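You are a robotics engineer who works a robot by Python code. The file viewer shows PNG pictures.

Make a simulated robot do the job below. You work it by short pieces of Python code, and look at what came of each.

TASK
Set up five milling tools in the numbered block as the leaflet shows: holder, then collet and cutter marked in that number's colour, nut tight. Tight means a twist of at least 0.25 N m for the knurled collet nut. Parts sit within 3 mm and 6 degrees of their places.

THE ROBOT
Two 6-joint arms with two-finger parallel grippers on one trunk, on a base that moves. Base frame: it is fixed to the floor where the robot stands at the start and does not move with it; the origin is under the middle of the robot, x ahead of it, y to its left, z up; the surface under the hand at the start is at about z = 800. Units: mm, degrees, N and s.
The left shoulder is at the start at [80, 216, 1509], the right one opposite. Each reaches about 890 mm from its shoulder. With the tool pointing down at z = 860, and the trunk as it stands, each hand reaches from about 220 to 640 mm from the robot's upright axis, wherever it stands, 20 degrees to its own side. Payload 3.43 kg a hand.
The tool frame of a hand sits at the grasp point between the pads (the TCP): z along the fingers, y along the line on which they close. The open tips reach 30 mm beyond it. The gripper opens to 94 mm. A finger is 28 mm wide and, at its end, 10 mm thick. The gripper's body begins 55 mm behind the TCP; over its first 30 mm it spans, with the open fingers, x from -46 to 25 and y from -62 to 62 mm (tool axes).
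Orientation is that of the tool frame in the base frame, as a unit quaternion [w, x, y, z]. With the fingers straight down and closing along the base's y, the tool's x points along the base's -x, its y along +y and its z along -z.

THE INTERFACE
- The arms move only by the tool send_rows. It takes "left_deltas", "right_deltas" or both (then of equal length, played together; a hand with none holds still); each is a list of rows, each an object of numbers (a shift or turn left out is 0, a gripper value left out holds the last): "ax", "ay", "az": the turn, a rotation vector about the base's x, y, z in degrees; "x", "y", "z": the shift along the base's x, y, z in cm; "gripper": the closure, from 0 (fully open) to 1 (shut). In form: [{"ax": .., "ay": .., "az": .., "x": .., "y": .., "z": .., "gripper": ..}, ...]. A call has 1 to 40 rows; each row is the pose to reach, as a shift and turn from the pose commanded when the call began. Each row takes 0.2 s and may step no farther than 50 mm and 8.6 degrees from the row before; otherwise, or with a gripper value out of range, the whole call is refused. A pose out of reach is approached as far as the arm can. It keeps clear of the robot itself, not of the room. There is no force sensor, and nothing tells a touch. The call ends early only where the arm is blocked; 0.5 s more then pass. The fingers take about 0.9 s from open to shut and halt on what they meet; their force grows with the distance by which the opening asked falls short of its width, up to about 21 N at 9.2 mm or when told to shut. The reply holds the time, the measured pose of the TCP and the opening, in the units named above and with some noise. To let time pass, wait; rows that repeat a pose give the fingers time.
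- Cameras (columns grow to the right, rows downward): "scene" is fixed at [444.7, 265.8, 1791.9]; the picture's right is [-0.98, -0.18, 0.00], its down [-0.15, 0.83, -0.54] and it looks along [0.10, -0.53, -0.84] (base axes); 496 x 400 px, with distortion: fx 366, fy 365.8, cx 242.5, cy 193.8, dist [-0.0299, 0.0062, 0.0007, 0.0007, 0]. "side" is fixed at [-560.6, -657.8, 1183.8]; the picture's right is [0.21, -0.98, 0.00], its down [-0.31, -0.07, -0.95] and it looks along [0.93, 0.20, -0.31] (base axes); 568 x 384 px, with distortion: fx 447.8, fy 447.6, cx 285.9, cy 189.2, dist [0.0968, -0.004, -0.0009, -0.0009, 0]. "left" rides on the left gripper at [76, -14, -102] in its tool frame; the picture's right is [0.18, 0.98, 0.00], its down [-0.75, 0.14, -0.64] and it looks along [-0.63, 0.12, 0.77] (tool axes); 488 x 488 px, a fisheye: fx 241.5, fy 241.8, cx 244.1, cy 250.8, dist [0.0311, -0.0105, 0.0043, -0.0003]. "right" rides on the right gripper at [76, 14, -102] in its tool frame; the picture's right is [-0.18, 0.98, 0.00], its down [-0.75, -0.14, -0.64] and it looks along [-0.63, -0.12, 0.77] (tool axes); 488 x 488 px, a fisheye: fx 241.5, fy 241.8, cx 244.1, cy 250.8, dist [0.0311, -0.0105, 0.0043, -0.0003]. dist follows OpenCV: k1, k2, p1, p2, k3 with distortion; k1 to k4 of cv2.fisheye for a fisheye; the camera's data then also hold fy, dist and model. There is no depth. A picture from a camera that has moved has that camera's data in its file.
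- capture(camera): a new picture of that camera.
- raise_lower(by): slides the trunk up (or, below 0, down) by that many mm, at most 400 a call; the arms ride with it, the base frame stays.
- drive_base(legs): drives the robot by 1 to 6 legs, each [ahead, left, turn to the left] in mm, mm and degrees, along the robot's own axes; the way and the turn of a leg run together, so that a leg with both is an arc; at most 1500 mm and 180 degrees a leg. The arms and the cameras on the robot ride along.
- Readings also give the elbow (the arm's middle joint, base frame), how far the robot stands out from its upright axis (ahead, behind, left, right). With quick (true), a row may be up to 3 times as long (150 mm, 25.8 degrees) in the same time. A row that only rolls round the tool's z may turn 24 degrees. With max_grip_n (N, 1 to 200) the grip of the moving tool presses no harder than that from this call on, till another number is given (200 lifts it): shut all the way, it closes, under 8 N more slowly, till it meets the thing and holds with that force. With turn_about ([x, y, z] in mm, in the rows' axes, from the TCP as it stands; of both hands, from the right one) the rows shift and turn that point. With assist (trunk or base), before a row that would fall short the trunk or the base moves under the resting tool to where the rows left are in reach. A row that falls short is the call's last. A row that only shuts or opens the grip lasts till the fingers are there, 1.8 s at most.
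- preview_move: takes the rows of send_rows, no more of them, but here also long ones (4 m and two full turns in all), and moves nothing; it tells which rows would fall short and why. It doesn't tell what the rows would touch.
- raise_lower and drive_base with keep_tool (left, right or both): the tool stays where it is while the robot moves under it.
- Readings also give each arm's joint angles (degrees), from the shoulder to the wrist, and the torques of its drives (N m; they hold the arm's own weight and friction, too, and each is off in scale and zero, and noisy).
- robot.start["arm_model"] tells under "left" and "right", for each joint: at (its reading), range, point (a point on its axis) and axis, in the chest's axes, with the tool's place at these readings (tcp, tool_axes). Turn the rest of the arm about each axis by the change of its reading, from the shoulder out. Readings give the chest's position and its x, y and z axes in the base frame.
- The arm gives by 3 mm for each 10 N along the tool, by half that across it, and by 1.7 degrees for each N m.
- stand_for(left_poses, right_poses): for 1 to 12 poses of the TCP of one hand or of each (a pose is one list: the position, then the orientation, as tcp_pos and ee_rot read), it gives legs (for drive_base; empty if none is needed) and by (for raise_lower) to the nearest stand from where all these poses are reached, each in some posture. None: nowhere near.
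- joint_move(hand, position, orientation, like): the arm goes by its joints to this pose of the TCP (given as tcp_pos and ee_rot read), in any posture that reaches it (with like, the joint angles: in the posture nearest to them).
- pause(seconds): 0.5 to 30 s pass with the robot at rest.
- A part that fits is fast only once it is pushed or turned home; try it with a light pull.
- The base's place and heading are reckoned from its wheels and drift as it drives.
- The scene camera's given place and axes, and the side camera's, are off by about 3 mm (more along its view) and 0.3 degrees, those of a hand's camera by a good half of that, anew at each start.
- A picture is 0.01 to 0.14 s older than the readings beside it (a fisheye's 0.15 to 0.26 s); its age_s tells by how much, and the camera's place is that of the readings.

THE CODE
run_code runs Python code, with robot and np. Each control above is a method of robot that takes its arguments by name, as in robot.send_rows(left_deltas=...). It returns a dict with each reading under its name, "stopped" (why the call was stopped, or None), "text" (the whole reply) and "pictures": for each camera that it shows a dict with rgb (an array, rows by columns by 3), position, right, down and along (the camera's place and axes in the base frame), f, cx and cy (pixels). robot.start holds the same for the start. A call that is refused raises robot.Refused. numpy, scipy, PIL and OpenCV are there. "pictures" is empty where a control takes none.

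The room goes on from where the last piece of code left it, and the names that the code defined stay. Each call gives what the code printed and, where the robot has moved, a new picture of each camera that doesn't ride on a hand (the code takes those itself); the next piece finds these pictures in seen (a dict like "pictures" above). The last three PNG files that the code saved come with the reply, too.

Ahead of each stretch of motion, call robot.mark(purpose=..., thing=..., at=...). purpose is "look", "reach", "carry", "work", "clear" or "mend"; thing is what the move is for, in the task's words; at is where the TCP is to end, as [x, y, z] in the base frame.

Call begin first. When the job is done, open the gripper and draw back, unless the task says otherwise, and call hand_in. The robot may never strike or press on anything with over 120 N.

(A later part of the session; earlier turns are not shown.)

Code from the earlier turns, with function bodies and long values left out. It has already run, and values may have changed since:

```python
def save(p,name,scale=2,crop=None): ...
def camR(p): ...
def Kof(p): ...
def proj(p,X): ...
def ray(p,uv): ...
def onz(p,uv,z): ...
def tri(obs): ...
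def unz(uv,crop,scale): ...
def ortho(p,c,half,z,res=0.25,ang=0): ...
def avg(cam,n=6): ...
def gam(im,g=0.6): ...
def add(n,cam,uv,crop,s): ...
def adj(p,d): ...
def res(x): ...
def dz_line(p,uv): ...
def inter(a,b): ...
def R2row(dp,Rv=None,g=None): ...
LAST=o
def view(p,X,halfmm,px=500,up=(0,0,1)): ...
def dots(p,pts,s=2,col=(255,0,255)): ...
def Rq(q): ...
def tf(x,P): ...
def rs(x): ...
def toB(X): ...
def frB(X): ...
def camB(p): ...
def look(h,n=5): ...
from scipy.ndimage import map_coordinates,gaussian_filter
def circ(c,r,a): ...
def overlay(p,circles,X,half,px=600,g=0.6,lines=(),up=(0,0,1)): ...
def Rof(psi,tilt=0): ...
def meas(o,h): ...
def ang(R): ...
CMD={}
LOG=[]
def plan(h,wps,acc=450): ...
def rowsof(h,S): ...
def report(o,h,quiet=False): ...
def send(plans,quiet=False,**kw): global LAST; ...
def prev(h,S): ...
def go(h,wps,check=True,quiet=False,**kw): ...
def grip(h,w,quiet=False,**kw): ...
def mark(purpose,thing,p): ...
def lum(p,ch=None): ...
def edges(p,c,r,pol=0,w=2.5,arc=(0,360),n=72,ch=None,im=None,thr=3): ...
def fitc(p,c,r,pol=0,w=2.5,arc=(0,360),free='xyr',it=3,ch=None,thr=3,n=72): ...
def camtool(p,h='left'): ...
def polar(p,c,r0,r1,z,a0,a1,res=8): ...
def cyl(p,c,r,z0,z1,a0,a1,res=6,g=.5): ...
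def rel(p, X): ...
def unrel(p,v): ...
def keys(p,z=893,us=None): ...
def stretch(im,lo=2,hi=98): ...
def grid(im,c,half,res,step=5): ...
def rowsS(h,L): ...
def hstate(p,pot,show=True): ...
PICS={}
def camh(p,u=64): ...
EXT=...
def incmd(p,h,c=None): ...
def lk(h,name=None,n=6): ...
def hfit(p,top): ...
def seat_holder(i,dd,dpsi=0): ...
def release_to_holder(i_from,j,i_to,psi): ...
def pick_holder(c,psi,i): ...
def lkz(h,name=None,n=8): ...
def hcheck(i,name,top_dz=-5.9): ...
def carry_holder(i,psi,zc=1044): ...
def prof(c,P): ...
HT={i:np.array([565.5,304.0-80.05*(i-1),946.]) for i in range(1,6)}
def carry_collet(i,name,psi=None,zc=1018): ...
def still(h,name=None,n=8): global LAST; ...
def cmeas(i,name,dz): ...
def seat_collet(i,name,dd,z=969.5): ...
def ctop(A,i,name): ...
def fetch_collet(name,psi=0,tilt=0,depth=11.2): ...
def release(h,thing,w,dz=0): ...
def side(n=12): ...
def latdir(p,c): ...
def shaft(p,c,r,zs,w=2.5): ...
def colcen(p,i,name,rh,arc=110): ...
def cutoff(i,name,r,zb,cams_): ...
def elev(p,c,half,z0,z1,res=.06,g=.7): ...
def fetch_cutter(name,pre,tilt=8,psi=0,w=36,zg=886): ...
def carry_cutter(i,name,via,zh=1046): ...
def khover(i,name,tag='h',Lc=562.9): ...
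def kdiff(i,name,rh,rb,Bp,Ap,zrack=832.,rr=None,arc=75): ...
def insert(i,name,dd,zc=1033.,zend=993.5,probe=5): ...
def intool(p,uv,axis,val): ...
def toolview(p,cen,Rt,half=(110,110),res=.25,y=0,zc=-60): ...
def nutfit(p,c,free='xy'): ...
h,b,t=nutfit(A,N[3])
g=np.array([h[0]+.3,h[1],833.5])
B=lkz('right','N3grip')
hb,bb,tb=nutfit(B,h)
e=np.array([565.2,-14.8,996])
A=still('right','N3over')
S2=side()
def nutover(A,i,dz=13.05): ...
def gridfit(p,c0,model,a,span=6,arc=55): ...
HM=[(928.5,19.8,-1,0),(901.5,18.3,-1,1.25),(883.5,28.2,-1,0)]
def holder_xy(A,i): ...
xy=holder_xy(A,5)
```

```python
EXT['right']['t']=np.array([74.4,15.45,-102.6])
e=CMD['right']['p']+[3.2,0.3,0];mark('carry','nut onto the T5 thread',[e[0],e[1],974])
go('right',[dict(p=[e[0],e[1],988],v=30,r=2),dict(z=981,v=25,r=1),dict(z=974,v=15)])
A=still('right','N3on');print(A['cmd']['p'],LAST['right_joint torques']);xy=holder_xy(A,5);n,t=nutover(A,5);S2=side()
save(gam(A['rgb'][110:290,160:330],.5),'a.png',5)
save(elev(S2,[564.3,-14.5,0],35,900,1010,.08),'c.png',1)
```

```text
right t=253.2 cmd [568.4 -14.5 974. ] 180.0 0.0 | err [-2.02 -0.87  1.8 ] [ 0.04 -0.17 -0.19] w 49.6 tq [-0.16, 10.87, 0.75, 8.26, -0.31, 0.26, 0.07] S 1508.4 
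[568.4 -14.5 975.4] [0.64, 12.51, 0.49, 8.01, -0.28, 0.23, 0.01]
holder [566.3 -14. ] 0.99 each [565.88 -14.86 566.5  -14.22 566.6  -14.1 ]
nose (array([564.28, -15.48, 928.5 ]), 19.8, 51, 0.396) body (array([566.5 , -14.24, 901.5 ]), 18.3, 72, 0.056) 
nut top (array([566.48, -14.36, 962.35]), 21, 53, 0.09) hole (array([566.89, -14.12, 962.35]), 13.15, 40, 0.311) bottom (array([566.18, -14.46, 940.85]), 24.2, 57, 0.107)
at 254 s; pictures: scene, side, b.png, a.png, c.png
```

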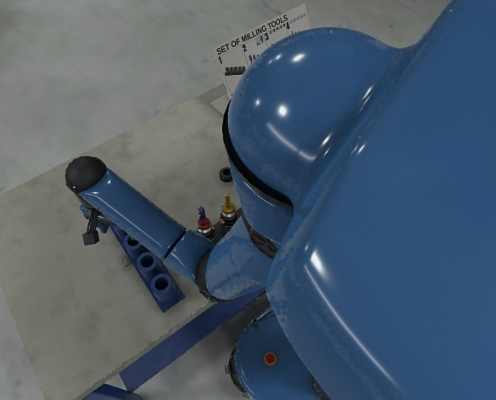

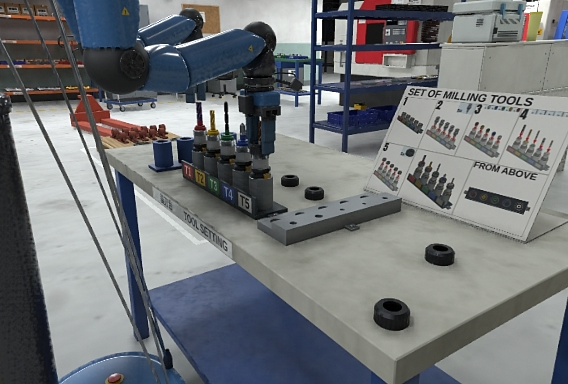

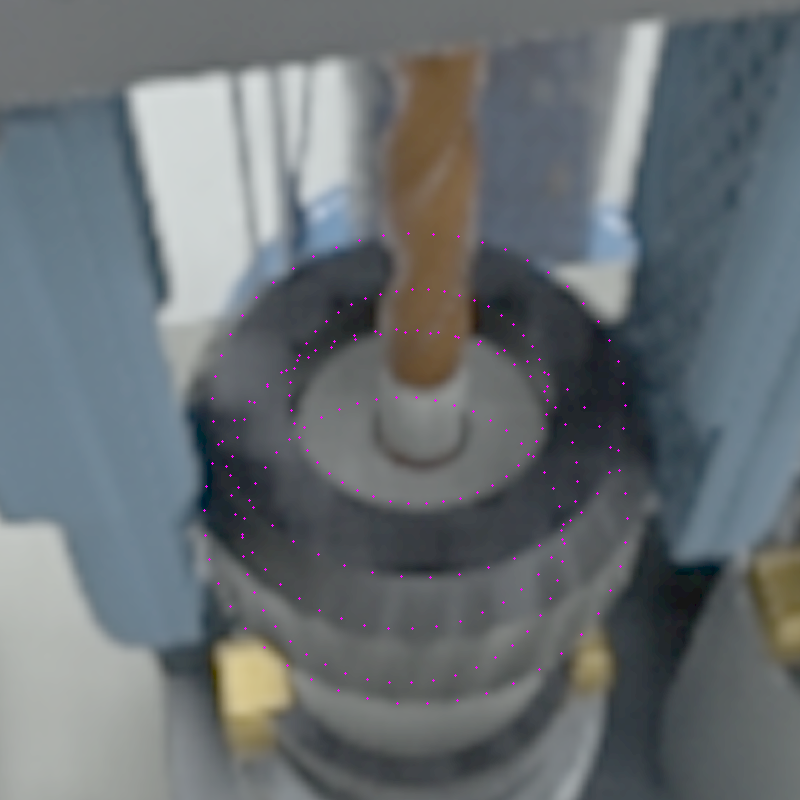

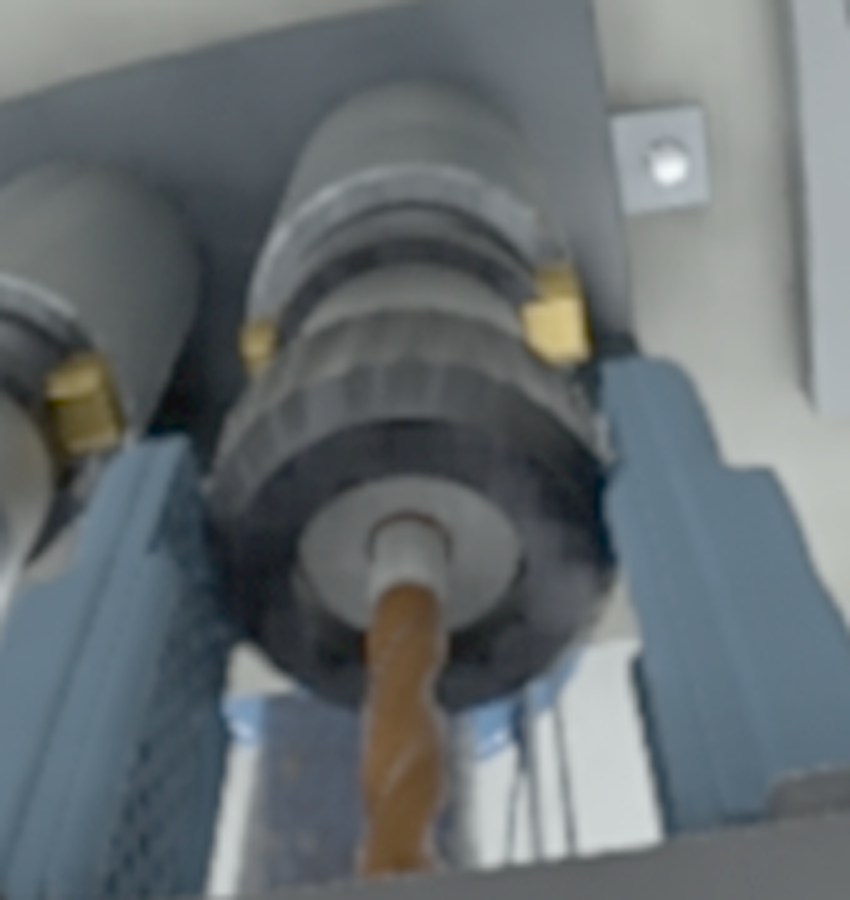

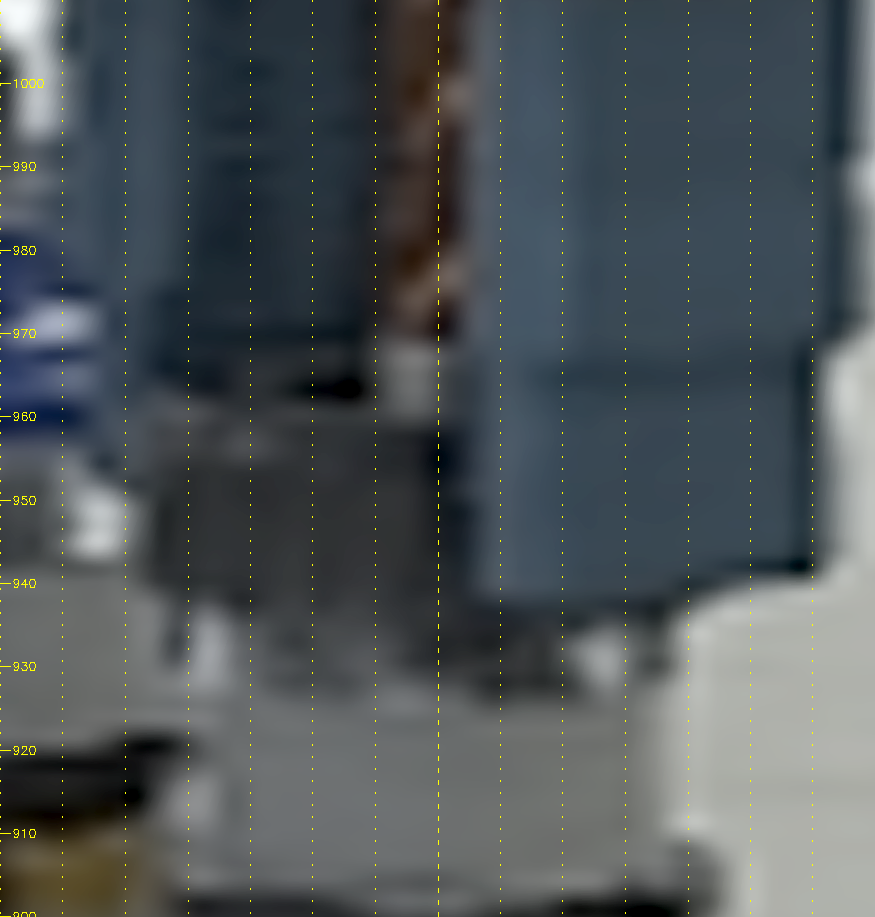

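```python
p=look('right',4)
save(gam(p['rgb'],.7),'a.png',2)
s=side()
save(s['rgb'],'b.png',2)
```

```text
at 254 s; pictures: a.png, b.png
```

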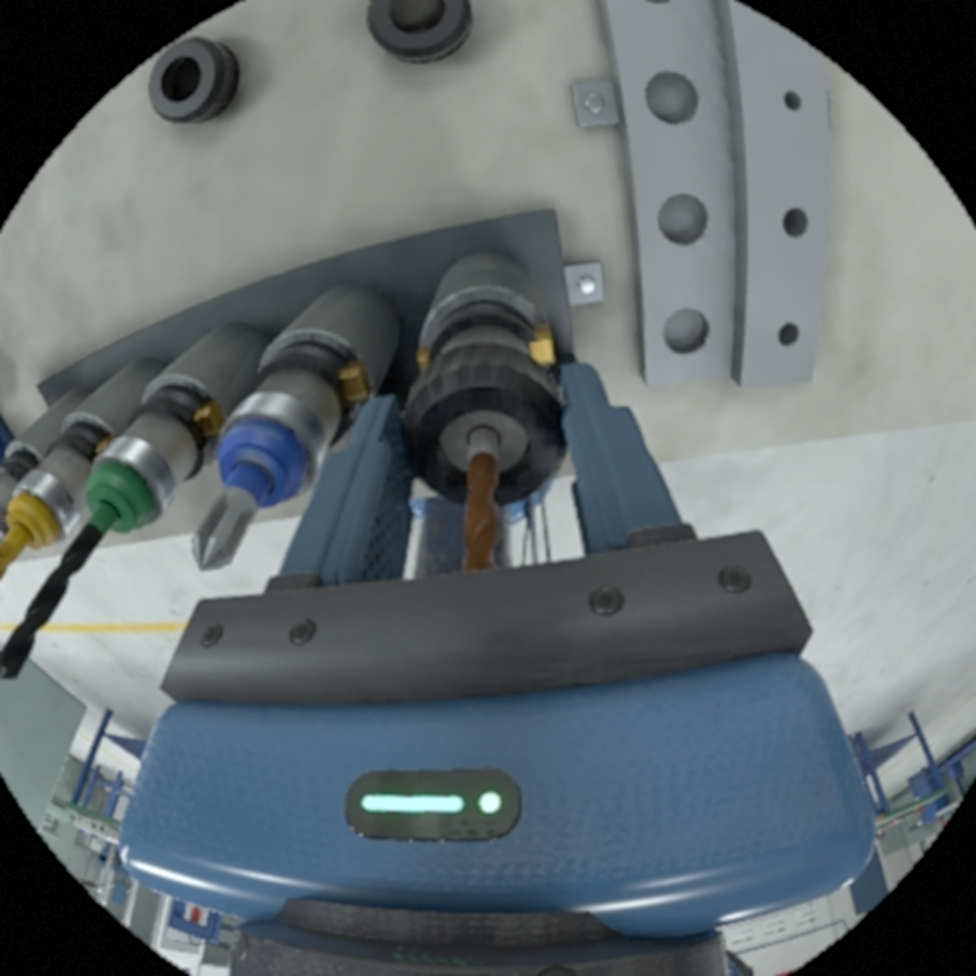

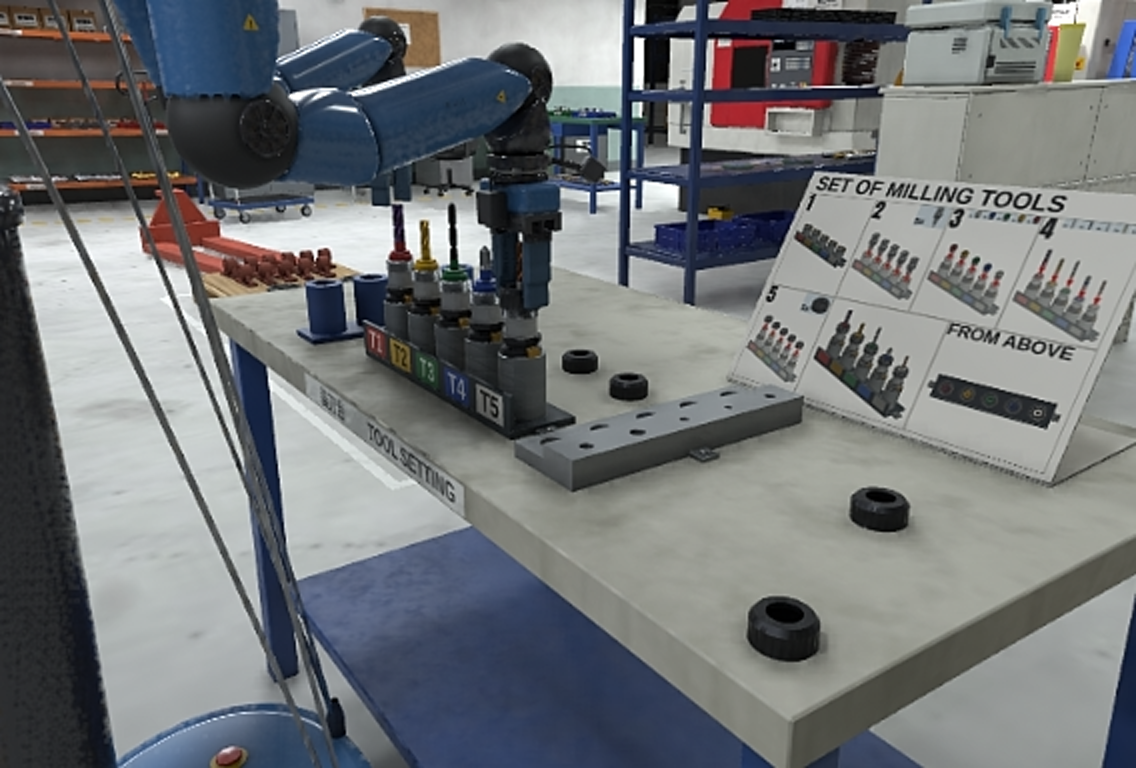

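```python
mark('carry','collet nut',[568.4,-14.5,970.5])
o=go('right',[dict(z=970.5,v=15)])
print(o['right_joint angles'])
```

```text
right t=254.4 cmd [568.4 -14.5 970.5] 180.0 0.0 | err [-2.29 -0.72  5.2 ] [ 0.04 -0.36 -0.02] w 49.6 tq [0.65, 9.39, 0.79, 5.96, 0.19, 0.27, 0.0] S 1507.5 
[-11.5, -6.5, 0.0, 109.5, -0.1, -102.6, -166.9]
at 254 s; pictures: scene, side
```

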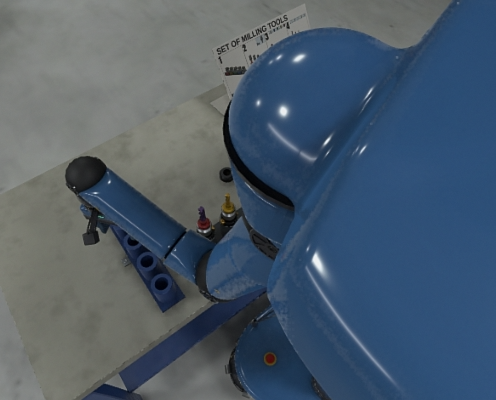

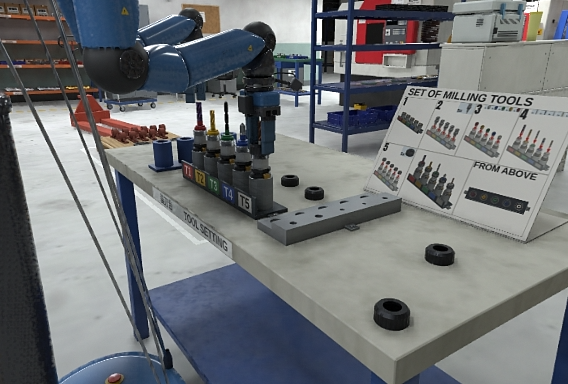

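```python
def twistrows(h,C,ex,psi1,z1,step=15,ey=0):
    c=CMD[h];d=psi1-c['psi'];n=max(1,int(np.ceil(abs(d)/step)))
    # eased ends
    w=np.ones(n+1);w[0]=w[-1]=.5
    t=np.cumsum(w)/w.sum() if n>1 else np.array([1.])
    out=[]
    for f in t:
        ps=c['psi']+d*f;R_=Rof(ps);xy=np.array(C[:2])+ex*R_[:2,0]+ey*R_[:2,1]
        out.append(np.r_[xy,c['p'][2]+(z1-c['p'][2])*f,ps,0,c['w']])
    return np.array(out)
C5=np.array([566.6,-14.3])
S=twistrows('right',C5,1.7,90,970.5,15);print(S)
mark('work','collet nut',S[-1][:3])
try:
    o=send({'right':S})
    print(o['right_joint angles'])
except robot.Refused as e: print('refused',e)
```

```text
[[568.29 -14.52 970.5  172.5    0.     0.  ]
 [568.17 -14.95 970.5  157.5    0.     0.  ]
 [567.95 -15.33 970.5  142.5    0.     0.  ]
 [567.63 -15.65 970.5  127.5    0.     0.  ]
 [567.25 -15.87 970.5  112.5    0.     0.  ]
 [566.82 -15.99 970.5   97.5    0.     0.  ]
 [566.6  -16.   970.5   90.     0.     0.  ]]
right t=256.1 cmd [566.6 -16.  970.5] 90.0 0.0 | err [ 0.1  -0.86  4.1 ] [-0.01 -0.05 -0.11] w 49.6 tq [-0.1, 9.14, 0.7, 5.7, -0.2, 0.25, 0.1] S 1507.3 
[-11.4, -6.5, 0.0, 109.4, -0.1, -102.9, -77.0]
at 256 s; pictures: scene, side
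```

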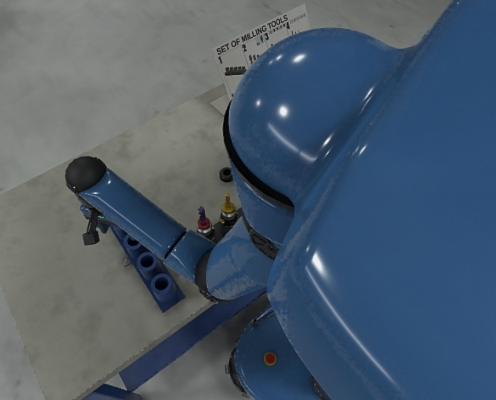

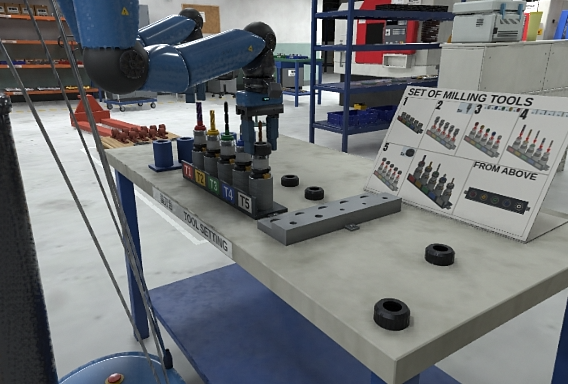

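```python
A=lk('right','n5_90')
S=twistrows('right',C5,1.7,-30,970.3,20)
mark('work','collet nut',S[-1][:3])
o=send({'right':S});print(o['right_joint angles'],LOG[-1][2])
if o['right_joint torques'][6]<0.3:
    S=twistrows('right',C5,1.7,-155,970,20)
    o=send({'right':S});print(o['right_joint angles'],LOG[-1][2])
p=look('right',4)
save(gam(p['rgb'],.7),'a.png',2)
s=side()
save(s['rgb'],'b.png',6,(200,90,320,210))
```

```text
right t=257.8 cmd [565.13 -13.45 970.3 ] -30.0 0.0 | err [ 0.14 -1.18  2.9 ] [ 0.3   0.23 -0.12] w 49.6 tq [-1.24, 7.8, 0.67, 5.63, 0.32, 0.22, 0.08] S 1508.5 
[-11.9, -6.7, 0.0, 109.5, -0.3, -102.8, 43.2] [565.27 -14.63 973.2 ]
right t=259.8 cmd [568.14 -13.58 970.  ] -155.0 0.0 | err [-0.21 -1.97  3.2 ] [ 0.05  0.13 -0.09] w 49.6 tq [0.3, 9.28, 0.5, 6.47, 0.13, 0.22, 0.1] S 1508.5 
[-11.6, -6.3, 0.0, 109.0, 0.0, -102.8, 168.2] [567.94 -15.55 973.2 ]
at 260 s; pictures: scene, side, a.png, b.png
```

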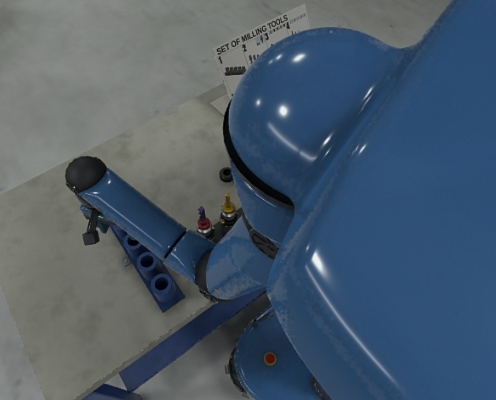

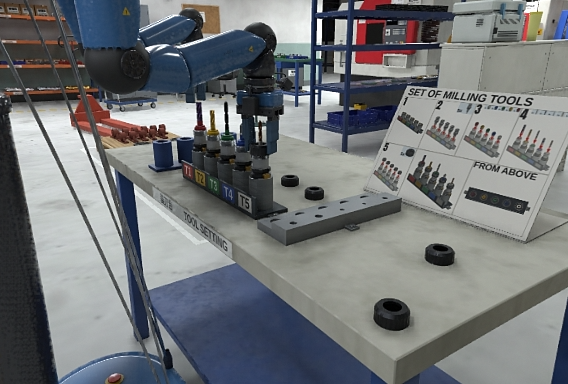

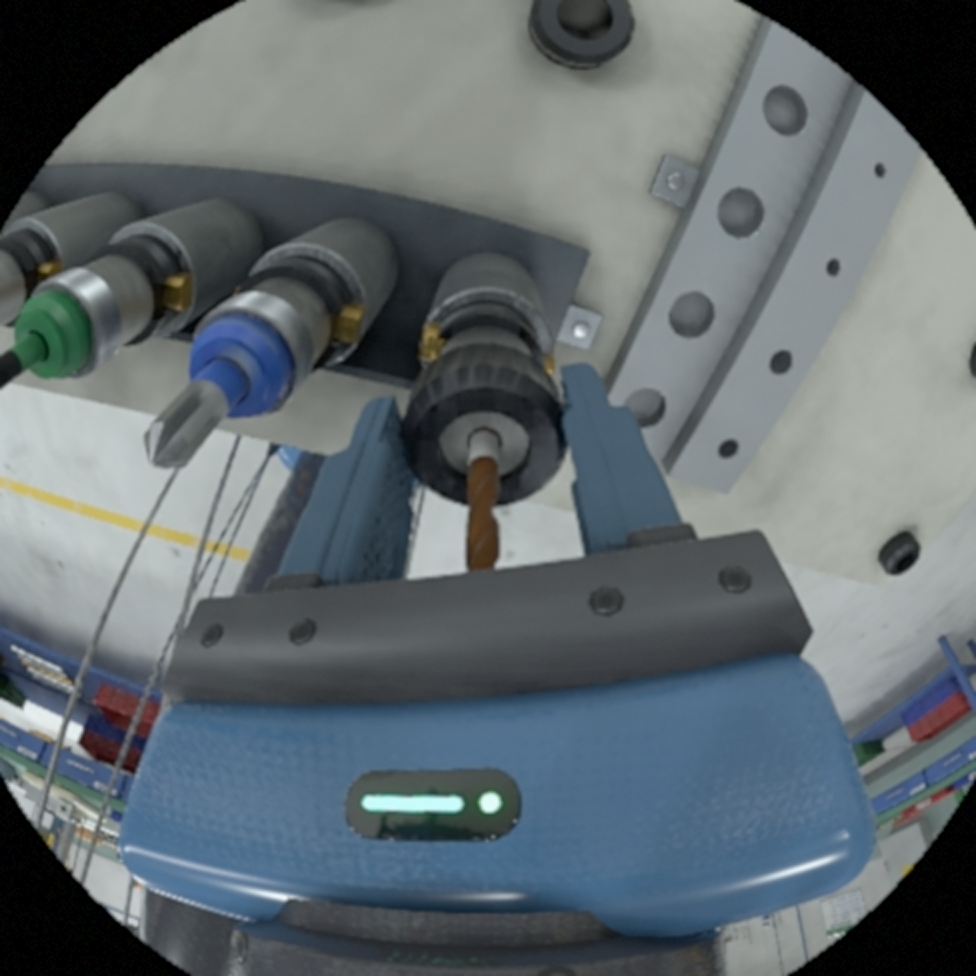

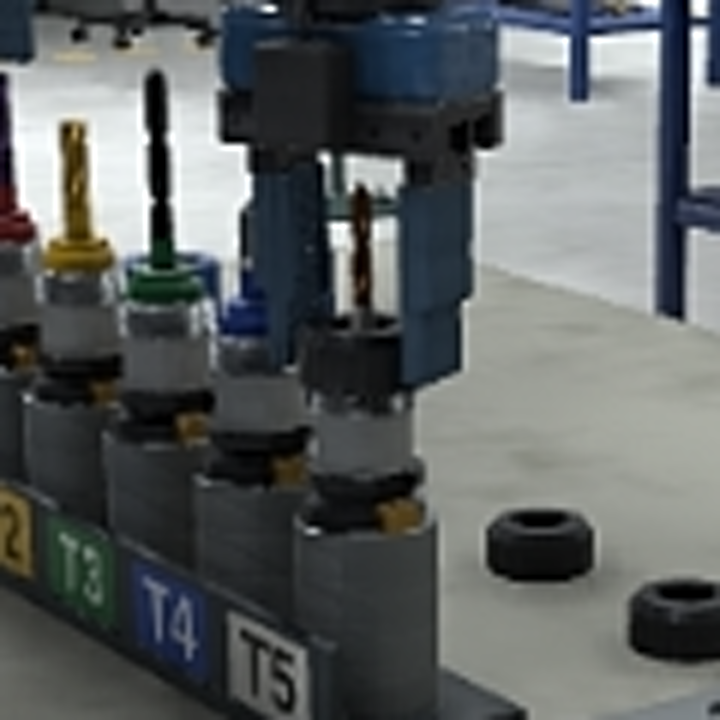

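```python
def regrip(h,C,psi1,z,w=60,ex=0):
    c=CMD[h];R_=Rof(psi1);p1=np.r_[np.array(C[:2])+ex*R_[:2,0],z]
    mark('work','collet nut',p1)
    S0=rowsS(h,[dict(w=w)])
    w0=c['w'];c['w']=w;S1=twistrows(h,C,ex,psi1,z,23.5);c['w']=w0
    # blend the small offset out over the roll
    off=c['p'][:2]-(np.array(C[:2])+ex*Rof(c['psi'])[:2,0]);f=np.linspace(1,0,len(S1)+1)[1:]
    S1[:,:2]+=f[:,None]*off
    S2=S1[-1:].copy();S2[0,5]=0
    return send({h:np.vstack([S0,S1,S2])})
C5=np.array([566.6,-14.6])
o=regrip('right',C5,180,970.5)
A=still('right','n5_b')
save(gam(A['rgb'],.7),'a.png',2)
print(LOG[-1][2],LAST['right_joint torques'],LAST['right_gripper_width'])
nutover(A,5,dz=11.3)
```

```text
right t=265.2 cmd [566.6 -14.6 970.5] 180.0 0.0 | err [-1.47 -0.03  0.6 ] [ 0.29  0.04 -0.11] w 49.5 tq [0.07, 9.23, 0.68, 6.97, 0.18, 0.07, 0.04] S 1508.5 
[565.13 -14.63 971.1 ] [-0.21, 9.62, 0.76, 6.93, 0.06, 0.04, 0.03] 49.5
nose (array([564.79, -16.82, 928.5 ]), 19.8, 41, 0.274) body (array([567.06, -14.66, 901.5 ]), 18.3, 72, 0.12) 
nut top (array([566.02, -14.23, 959.1 ]), 21, 53, 0.101) hole (array([567.05, -14.44, 959.1 ]), 13.15, 38, 0.243) bottom (array([565.86, -14.51, 937.6 ]), 24.2, 55, 0.099)
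at 266 s; pictures: scene, side, a.png, b.png
```

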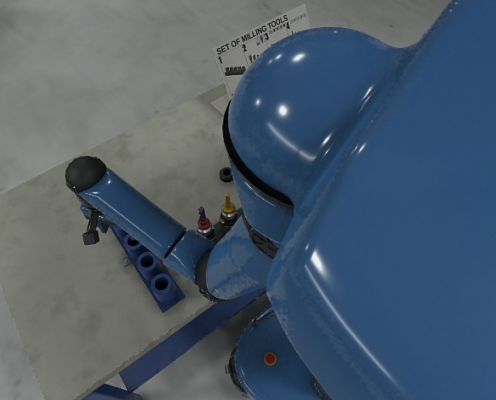

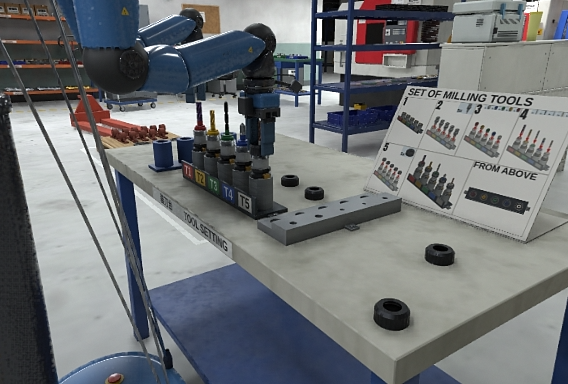

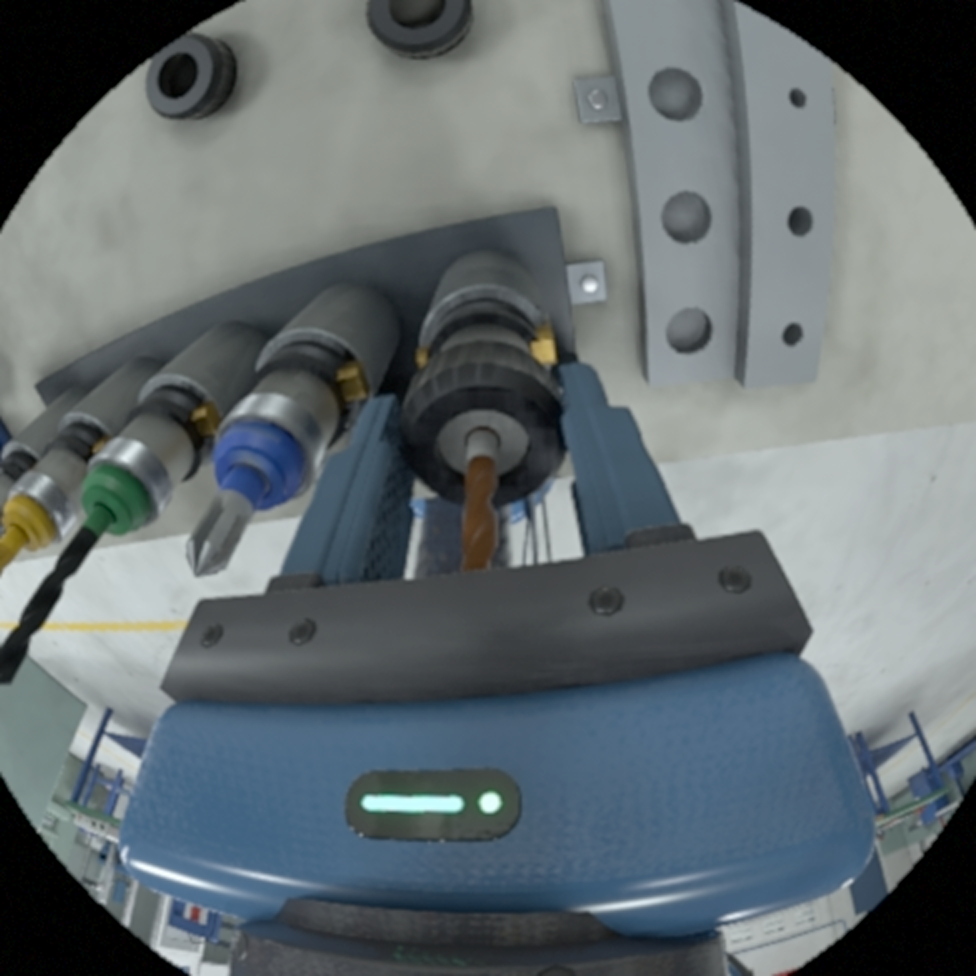

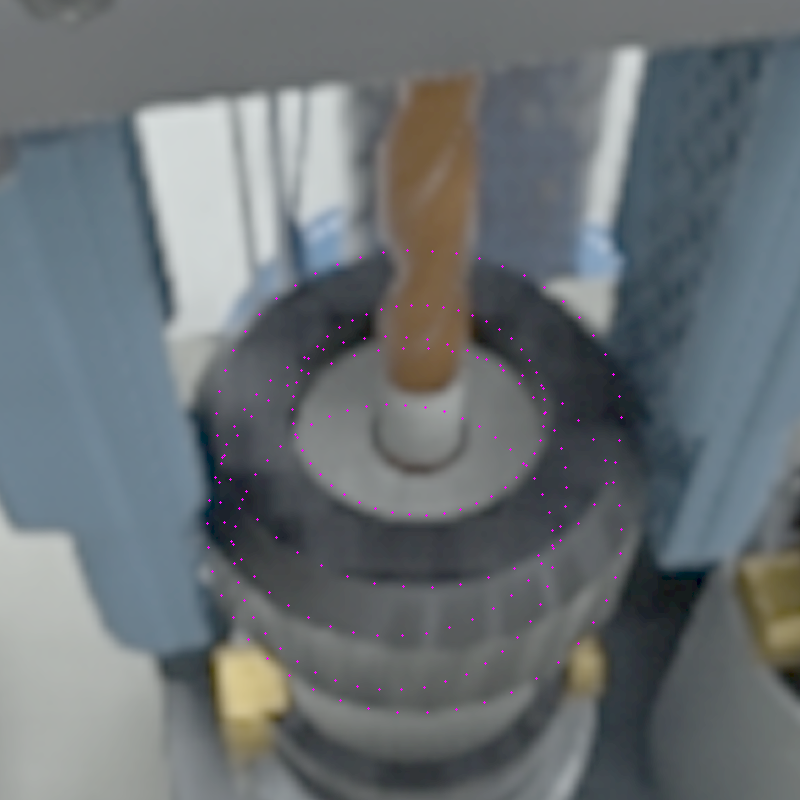

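```python
mark('work','collet nut',[*C5,968])
for ps in (70,-40,-155):
    z=CMD['right']['p'][2]-(CMD['right']['psi']-ps)/360*2.7
    o=send({'right':twistrows('right',C5,0,ps,z,20)});print(o['right_joint angles'],LOG[-1][2])
    if o['right_joint torques'][6]>0.22: break
p=look('right',4)
save(gam(p['rgb'],.7),'a.png',2)
```

```text
right t=267.5 cmd [566.6  -14.6  969.67] 70.0 0.0 | err [-1.11  0.31  1.03] [-0.07 -0.05 -0.22] w 49.5 tq [0.77, 8.26, 0.72, 6.35, -0.44, -0.32, 0.11] S 1507.8 
[-11.7, -6.7, 0.0, 109.1, -0.1, -102.1, -56.6] [565.49 -14.29 970.7 ]
right t=269.2 cmd [566.6  -14.6  968.85] -40.0 0.0 | err [ 0.25 -1.99  1.35] [-0.04  0.07 -0.25] w 49.5 tq [-0.57, 8.92, 0.65, 6.4, 0.0, -0.14, 0.09] S 1507.8 
[-11.6, -6.5, 0.0, 108.8, -0.2, -102.4, 53.3] [566.85 -16.59 970.2 ]
right t=270.9 cmd [566.6  -14.6  967.99] -155.0 0.0 | err [-0.39 -2.04  1.71] [ 0.05 -0.08 -0.24] w 49.5 tq [-0.07, 8.42, 0.62, 6.4, 0.08, 0.18, 0.09] S 1509.5 
[-11.4, -6.7, 0.0, 108.8, 0.2, -102.1, 168.2] [566.21 -16.64 969.7 ]
at 271 s; pictures: scene, side, a.png
```

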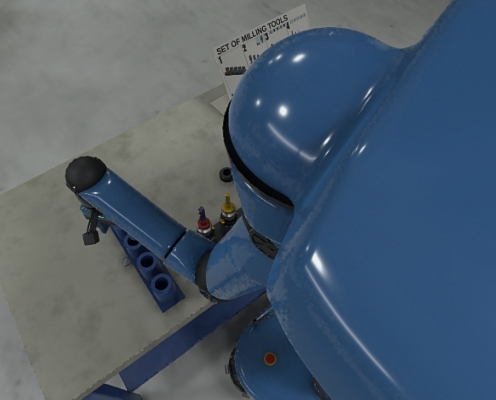

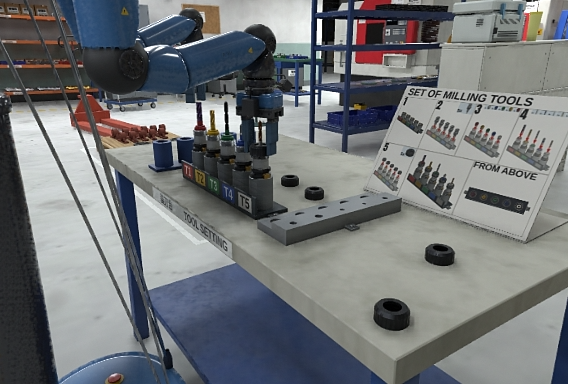

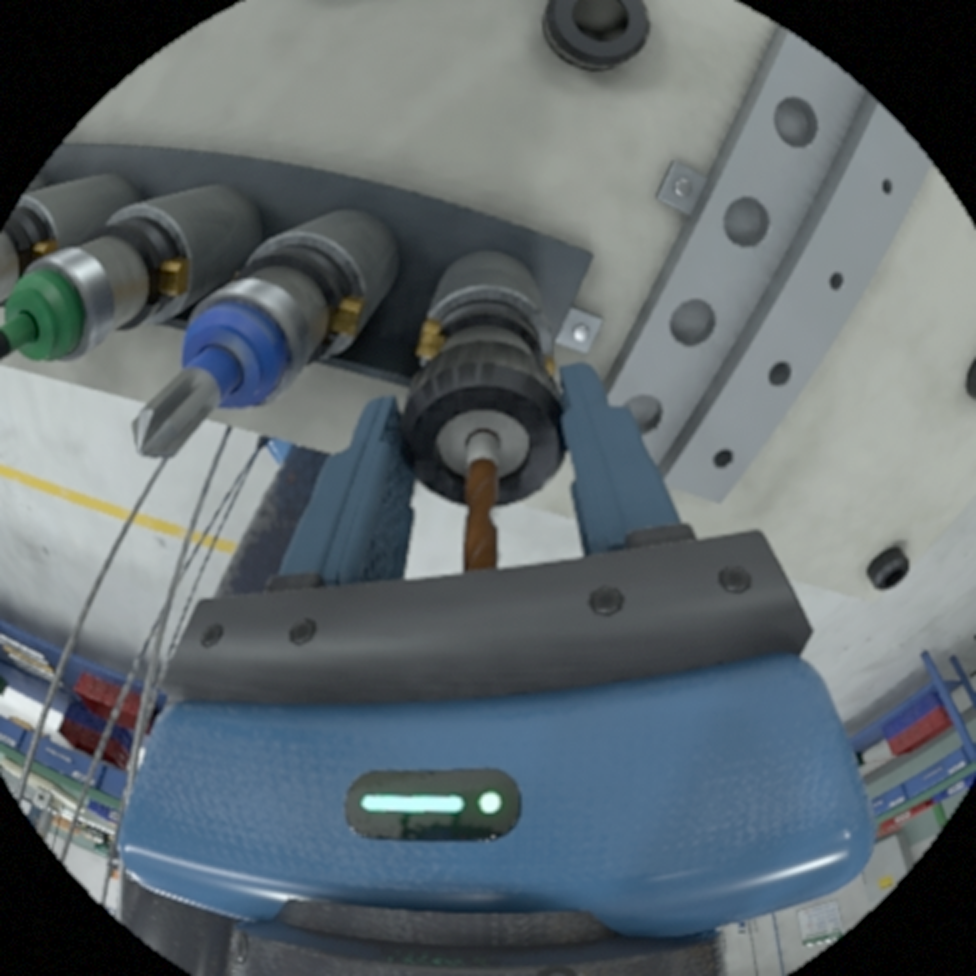

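```python
o=regrip('right',C5,180,968.5)
mark('work','collet nut',[*C5,967])
for ps in (70,-40,-155):
    z=CMD['right']['p'][2]-(CMD['right']['psi']-ps)/360*1.5
    o=send({'right':twistrows('right',C5,0,ps,z,20)});print(o['right_joint angles'],LOG[-1][2])
    if o['right_joint torques'][6]>0.22: break
p=look('right',4)
save(gam(p['rgb'],.7),'a.png',2)
```

```text
right t=276.1 cmd [566.6 -14.6 968.5] 180.0 0.0 | err [-1.12 -0.25  0.5 ] [-0.07  0.    0.  ] w 48.5 tq [0.24, 11.53, 0.77, 7.67, 0.01, 0.05, 0.03] S 1509.5 
right t=277.9 cmd [566.6  -14.6  968.04] 70.0 0.0 | err [-1.12 -0.25  0.56] [0.07 0.03 0.11] w 48.5 tq [-0.19, 10.43, 0.74, 8.07, -0.14, 0.15, 0.09] S 1509.5 
[-11.5, -6.7, 0.0, 108.7, 0.0, -102.0, -56.8] [565.48 -14.85 968.6 ]
right t=279.6 cmd [566.6  -14.6  967.58] -40.0 0.0 | err [ 0.72 -0.3  -0.08] [ 0.12 -0.16  0.01] w 48.5 tq [-0.03, 9.29, 0.64, 7.08, 0.05, 0.12, 0.06] S 1509.5 
[-11.5, -6.7, 0.0, 108.6, 0.0, -101.8, 53.2] [567.32 -14.9  967.5 ]
right t=281.3 cmd [566.6 -14.6 967.1] -155.0 0.0 | err [ 0.72 -0.3  -0.1 ] [-0.06 -0.02  0.11] w 48.4 tq [-0.5, 9.46, 0.65, 6.99, -0.24, 0.13, 0.08] S 1509.5 
[-11.6, -6.7, 0.0, 108.5, -0.1, -101.8, 168.4] [567.32 -14.9  967.  ]
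at 281 s; pictures: scene, side, a.png
```

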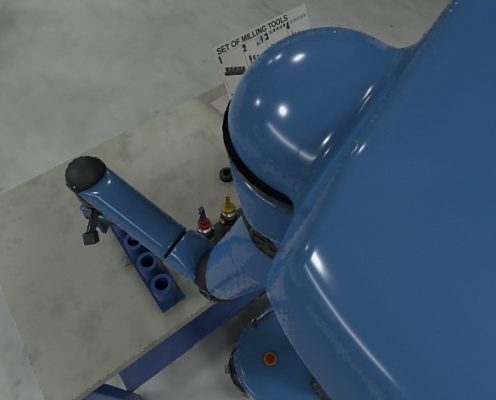

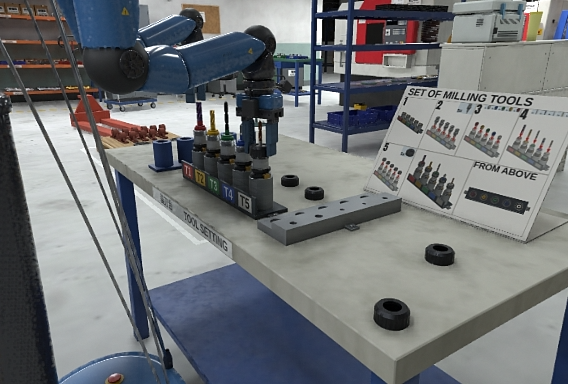

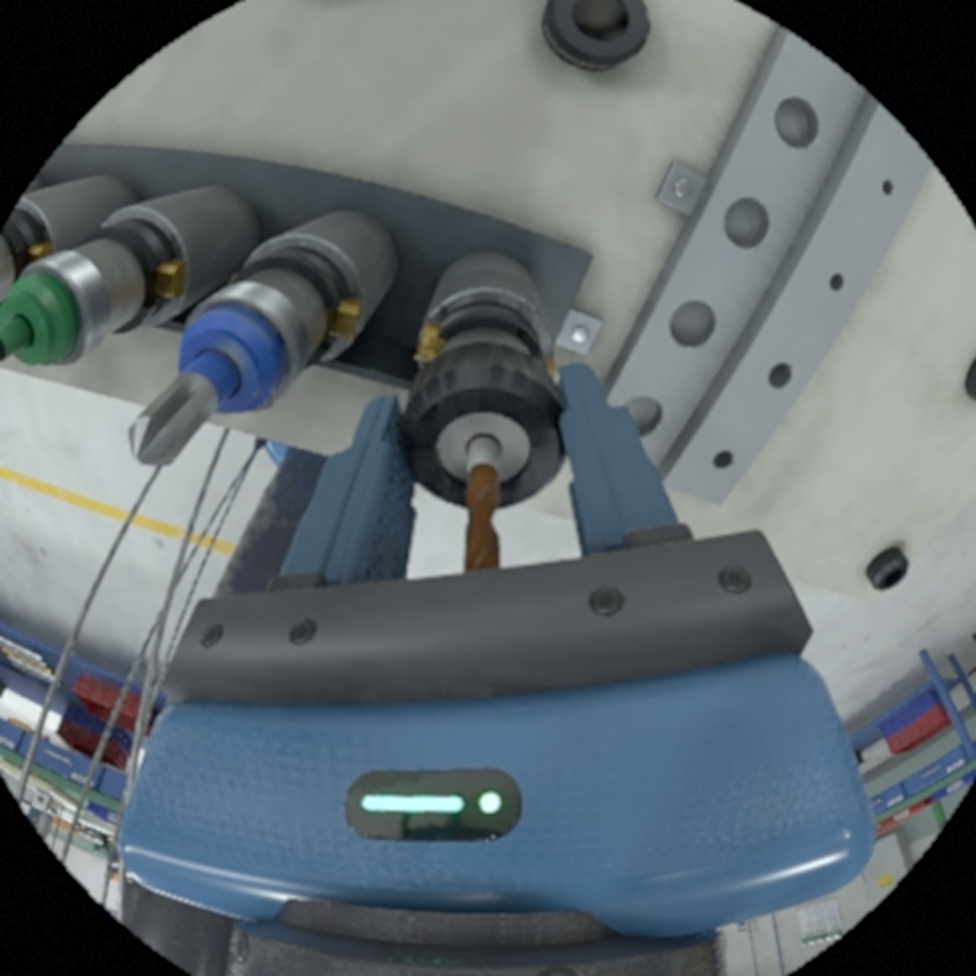

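```python
A=lkz('right','n5_c')
ims=[]
for k in ('n5_b','n5_c'):
    P_=PICS[k];ims.append(gam(view(P_,[566.6,-14.6,957],30,600)['rgb'],.6))
save(np.hstack(ims),'a.png',1)
s=side()
save(gam(s['rgb'],.7),'b.png',10,(230,115,290,185))
```

```text
at 281 s; pictures: a.png, b.png
```

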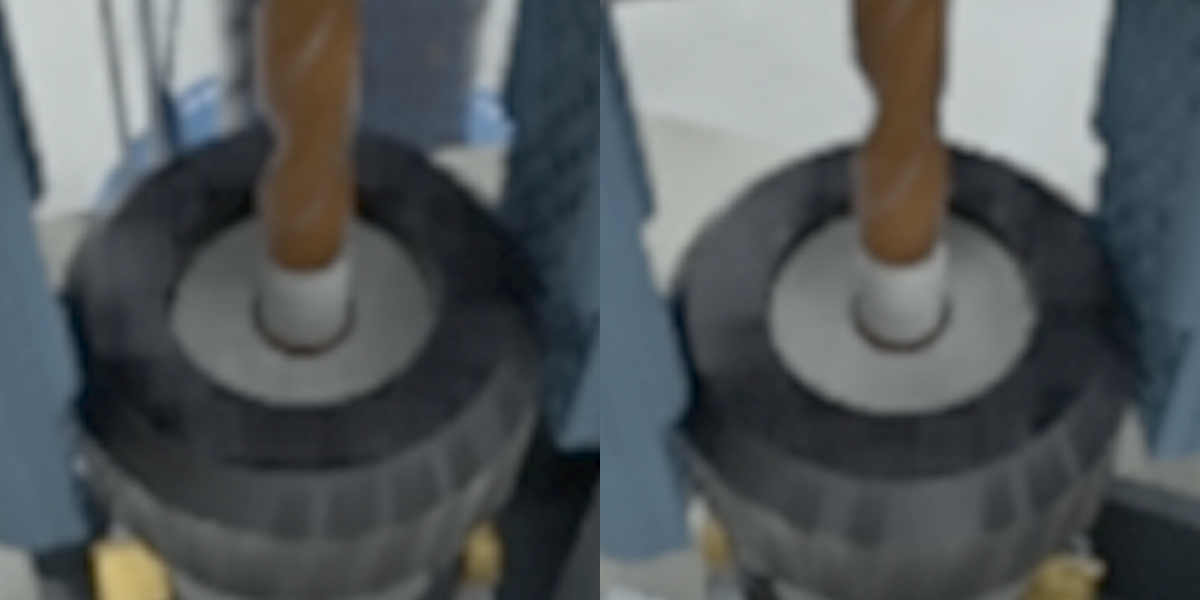

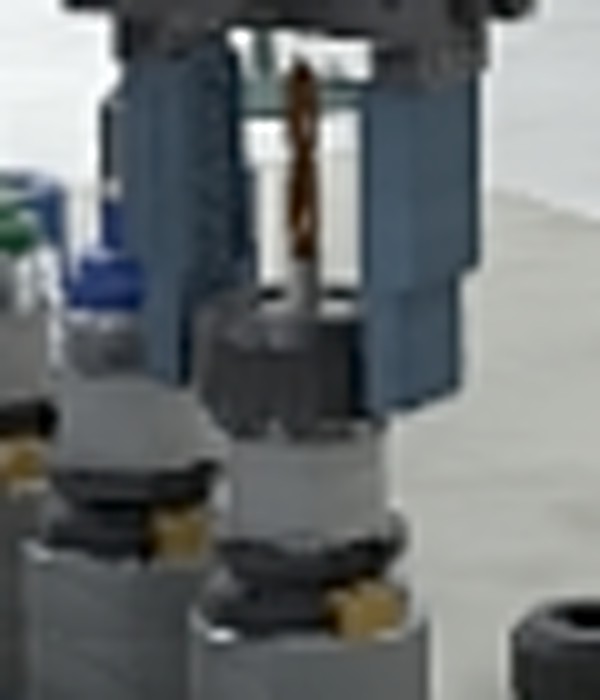

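```python
o=regrip('right',C5,180,967.5)
mark('work','collet nut',[*C5,966])
for ps in (100,15,-70,-155):
    z=CMD['right']['p'][2]-(CMD['right']['psi']-ps)/360*1.5
    o=send({'right':twistrows('right',C5,0,ps,z,20)});print(o['right_joint angles'],LOG[-1][2])
    if o['right_joint torques'][6]>0.18: break
p=look('right',4)
save(gam(p['rgb'],.7),'a.png',2)
```

```text
right t=286.6 cmd [566.6 -14.6 967.5] 180.0 0.0 | err [ 0.43 -0.43  0.  ] [-0.07 -0.02 -0.26] w 48.8 tq [-0.2, 9.26, 0.76, 6.97, -0.06, 0.08, 0.03] S 1509.5 
right t=288.0 cmd [566.6  -14.6  967.17] 100.0 0.0 | err [ 0.58 -0.16  0.03] [-0.07  0.05 -0.16] w 48.8 tq [0.08, 8.96, 0.67, 6.94, 0.08, 0.15, 0.08] S 1509.5 
[-11.6, -6.8, 0.0, 108.7, 0.0, -101.6, -86.7] [567.18 -14.76 967.2 ]
right t=289.6 cmd [566.6  -14.6  966.81] 15.0 0.0 | err [-0.36 -1.05  1.09] [-0.24  0.03 -0.11] w 48.8 tq [0.53, 9.94, 0.69, 6.47, 0.43, -0.05, -0.01] S 1509.5 
[-11.7, -6.6, 0.0, 108.4, -0.2, -101.8, -1.4] [566.24 -15.65 967.9 ]
right t=291.1 cmd [566.6  -14.6  966.46] -70.0 0.0 | err [-0.51 -1.33  1.04] [-0.2   0.07 -0.32] w 48.8 tq [-1.16, 8.45, 0.64, 6.88, 0.39, -0.14, 0.09] S 1508.1 
[-11.6, -6.6, 0.0, 108.3, 0.0, -101.9, 83.4] [566.09 -15.93 967.5 ]
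right t=292.6 cmd [566.6 -14.6 966.1] -155.0 0.0 | err [-0.12  0.01  0.4 ] [ 0.05  0.04 -0.23] w 48.7 tq [0.62, 9.87, 0.6, 6.68, 0.31, 0.01, 0.0] S 1508.1 
[-11.4, -6.7, 0.0, 108.4, 0.2, -101.6, 168.2] [566.48 -14.59 966.5 ]
at 293 s; pictures: scene, side, a.png
```

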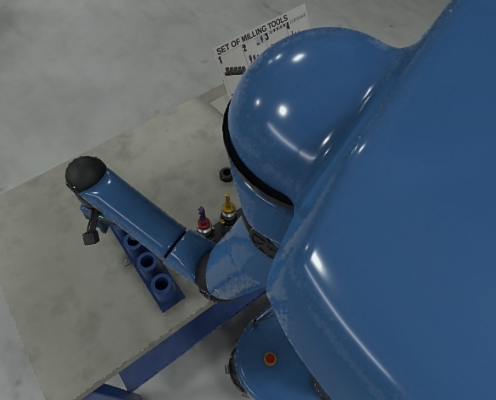

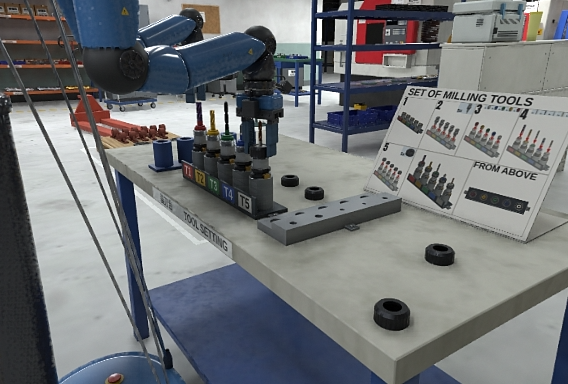

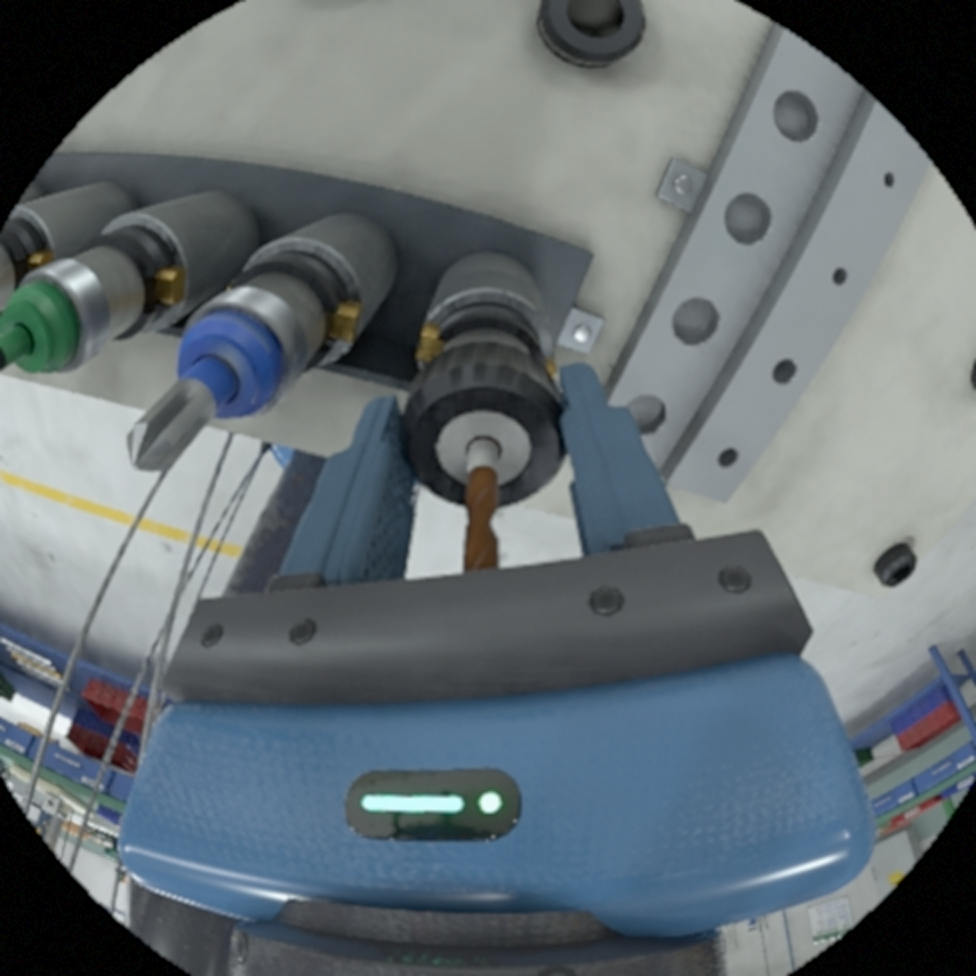

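```python
A=lkz('right','n5_d')
ims=[]
for k in ('n5_c','n5_d'):
    P_=PICS[k];ims.append(gam(view(P_,[566.6,-14.6,957],30,600)['rgb'],.6))
save(np.hstack(ims),'a.png',1)
s=side()
save(gam(s['rgb'],.7),'b.png',10,(230,115,290,185))
for k,z in (('n5_b',959),('n5_c',956.5),('n5_d',955.5)):
    P_=PICS[k];a=np.degrees(np.arctan2(*(P_['position']-HT[5])[[1,0]]))
    h=fitc(P_,[566.6,-14.6,z],13.15,0,2.0,arc=(a-60,a+60),free='xy',thr=1.2)
    f=fitc(P_,[566.6,-14.6,955],13.15,0,2.0,arc=(a+120,a+240),free='xy',thr=1.2)
    b=fitc(P_,[566.6,-14.6,955],4.5,0,1.5,arc=(a-70,a+70),free='xy',thr=1.2)
    print(k,P_['cmd']['p'],h,f,b)
```

```text
n5_b [566.6 -14.6 970.4] (array([566.48, -14.39, 959.  ]), 13.15, 72, 0.086) (array([567.22, -14.44, 955.  ]), 13.15, 54, 0.104) (array([567.85, -14.55, 955.  ]), 4.5, 69, 0.105)
n5_c [566.6  -14.6  967.25] (array([566.09, -14.71, 956.5 ]), 13.15, 72, 0.087) (array([566.65, -14.5 , 955.  ]), 13.15, 59, 0.011) (array([567.35, -14.39, 955.  ]), 4.5, 72, 0.099)
n5_d [566.6 -14.6 966.1] (array([566.52, -14.47, 955.5 ]), 13.15, 72, 0.091) (array([566.75, -14.55, 955.  ]), 13.15, 58, 0.093) (array([567.35, -14.31, 955.  ]), 4.5, 72, 0.11)
at 293 s; pictures: a.png, b.png
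```

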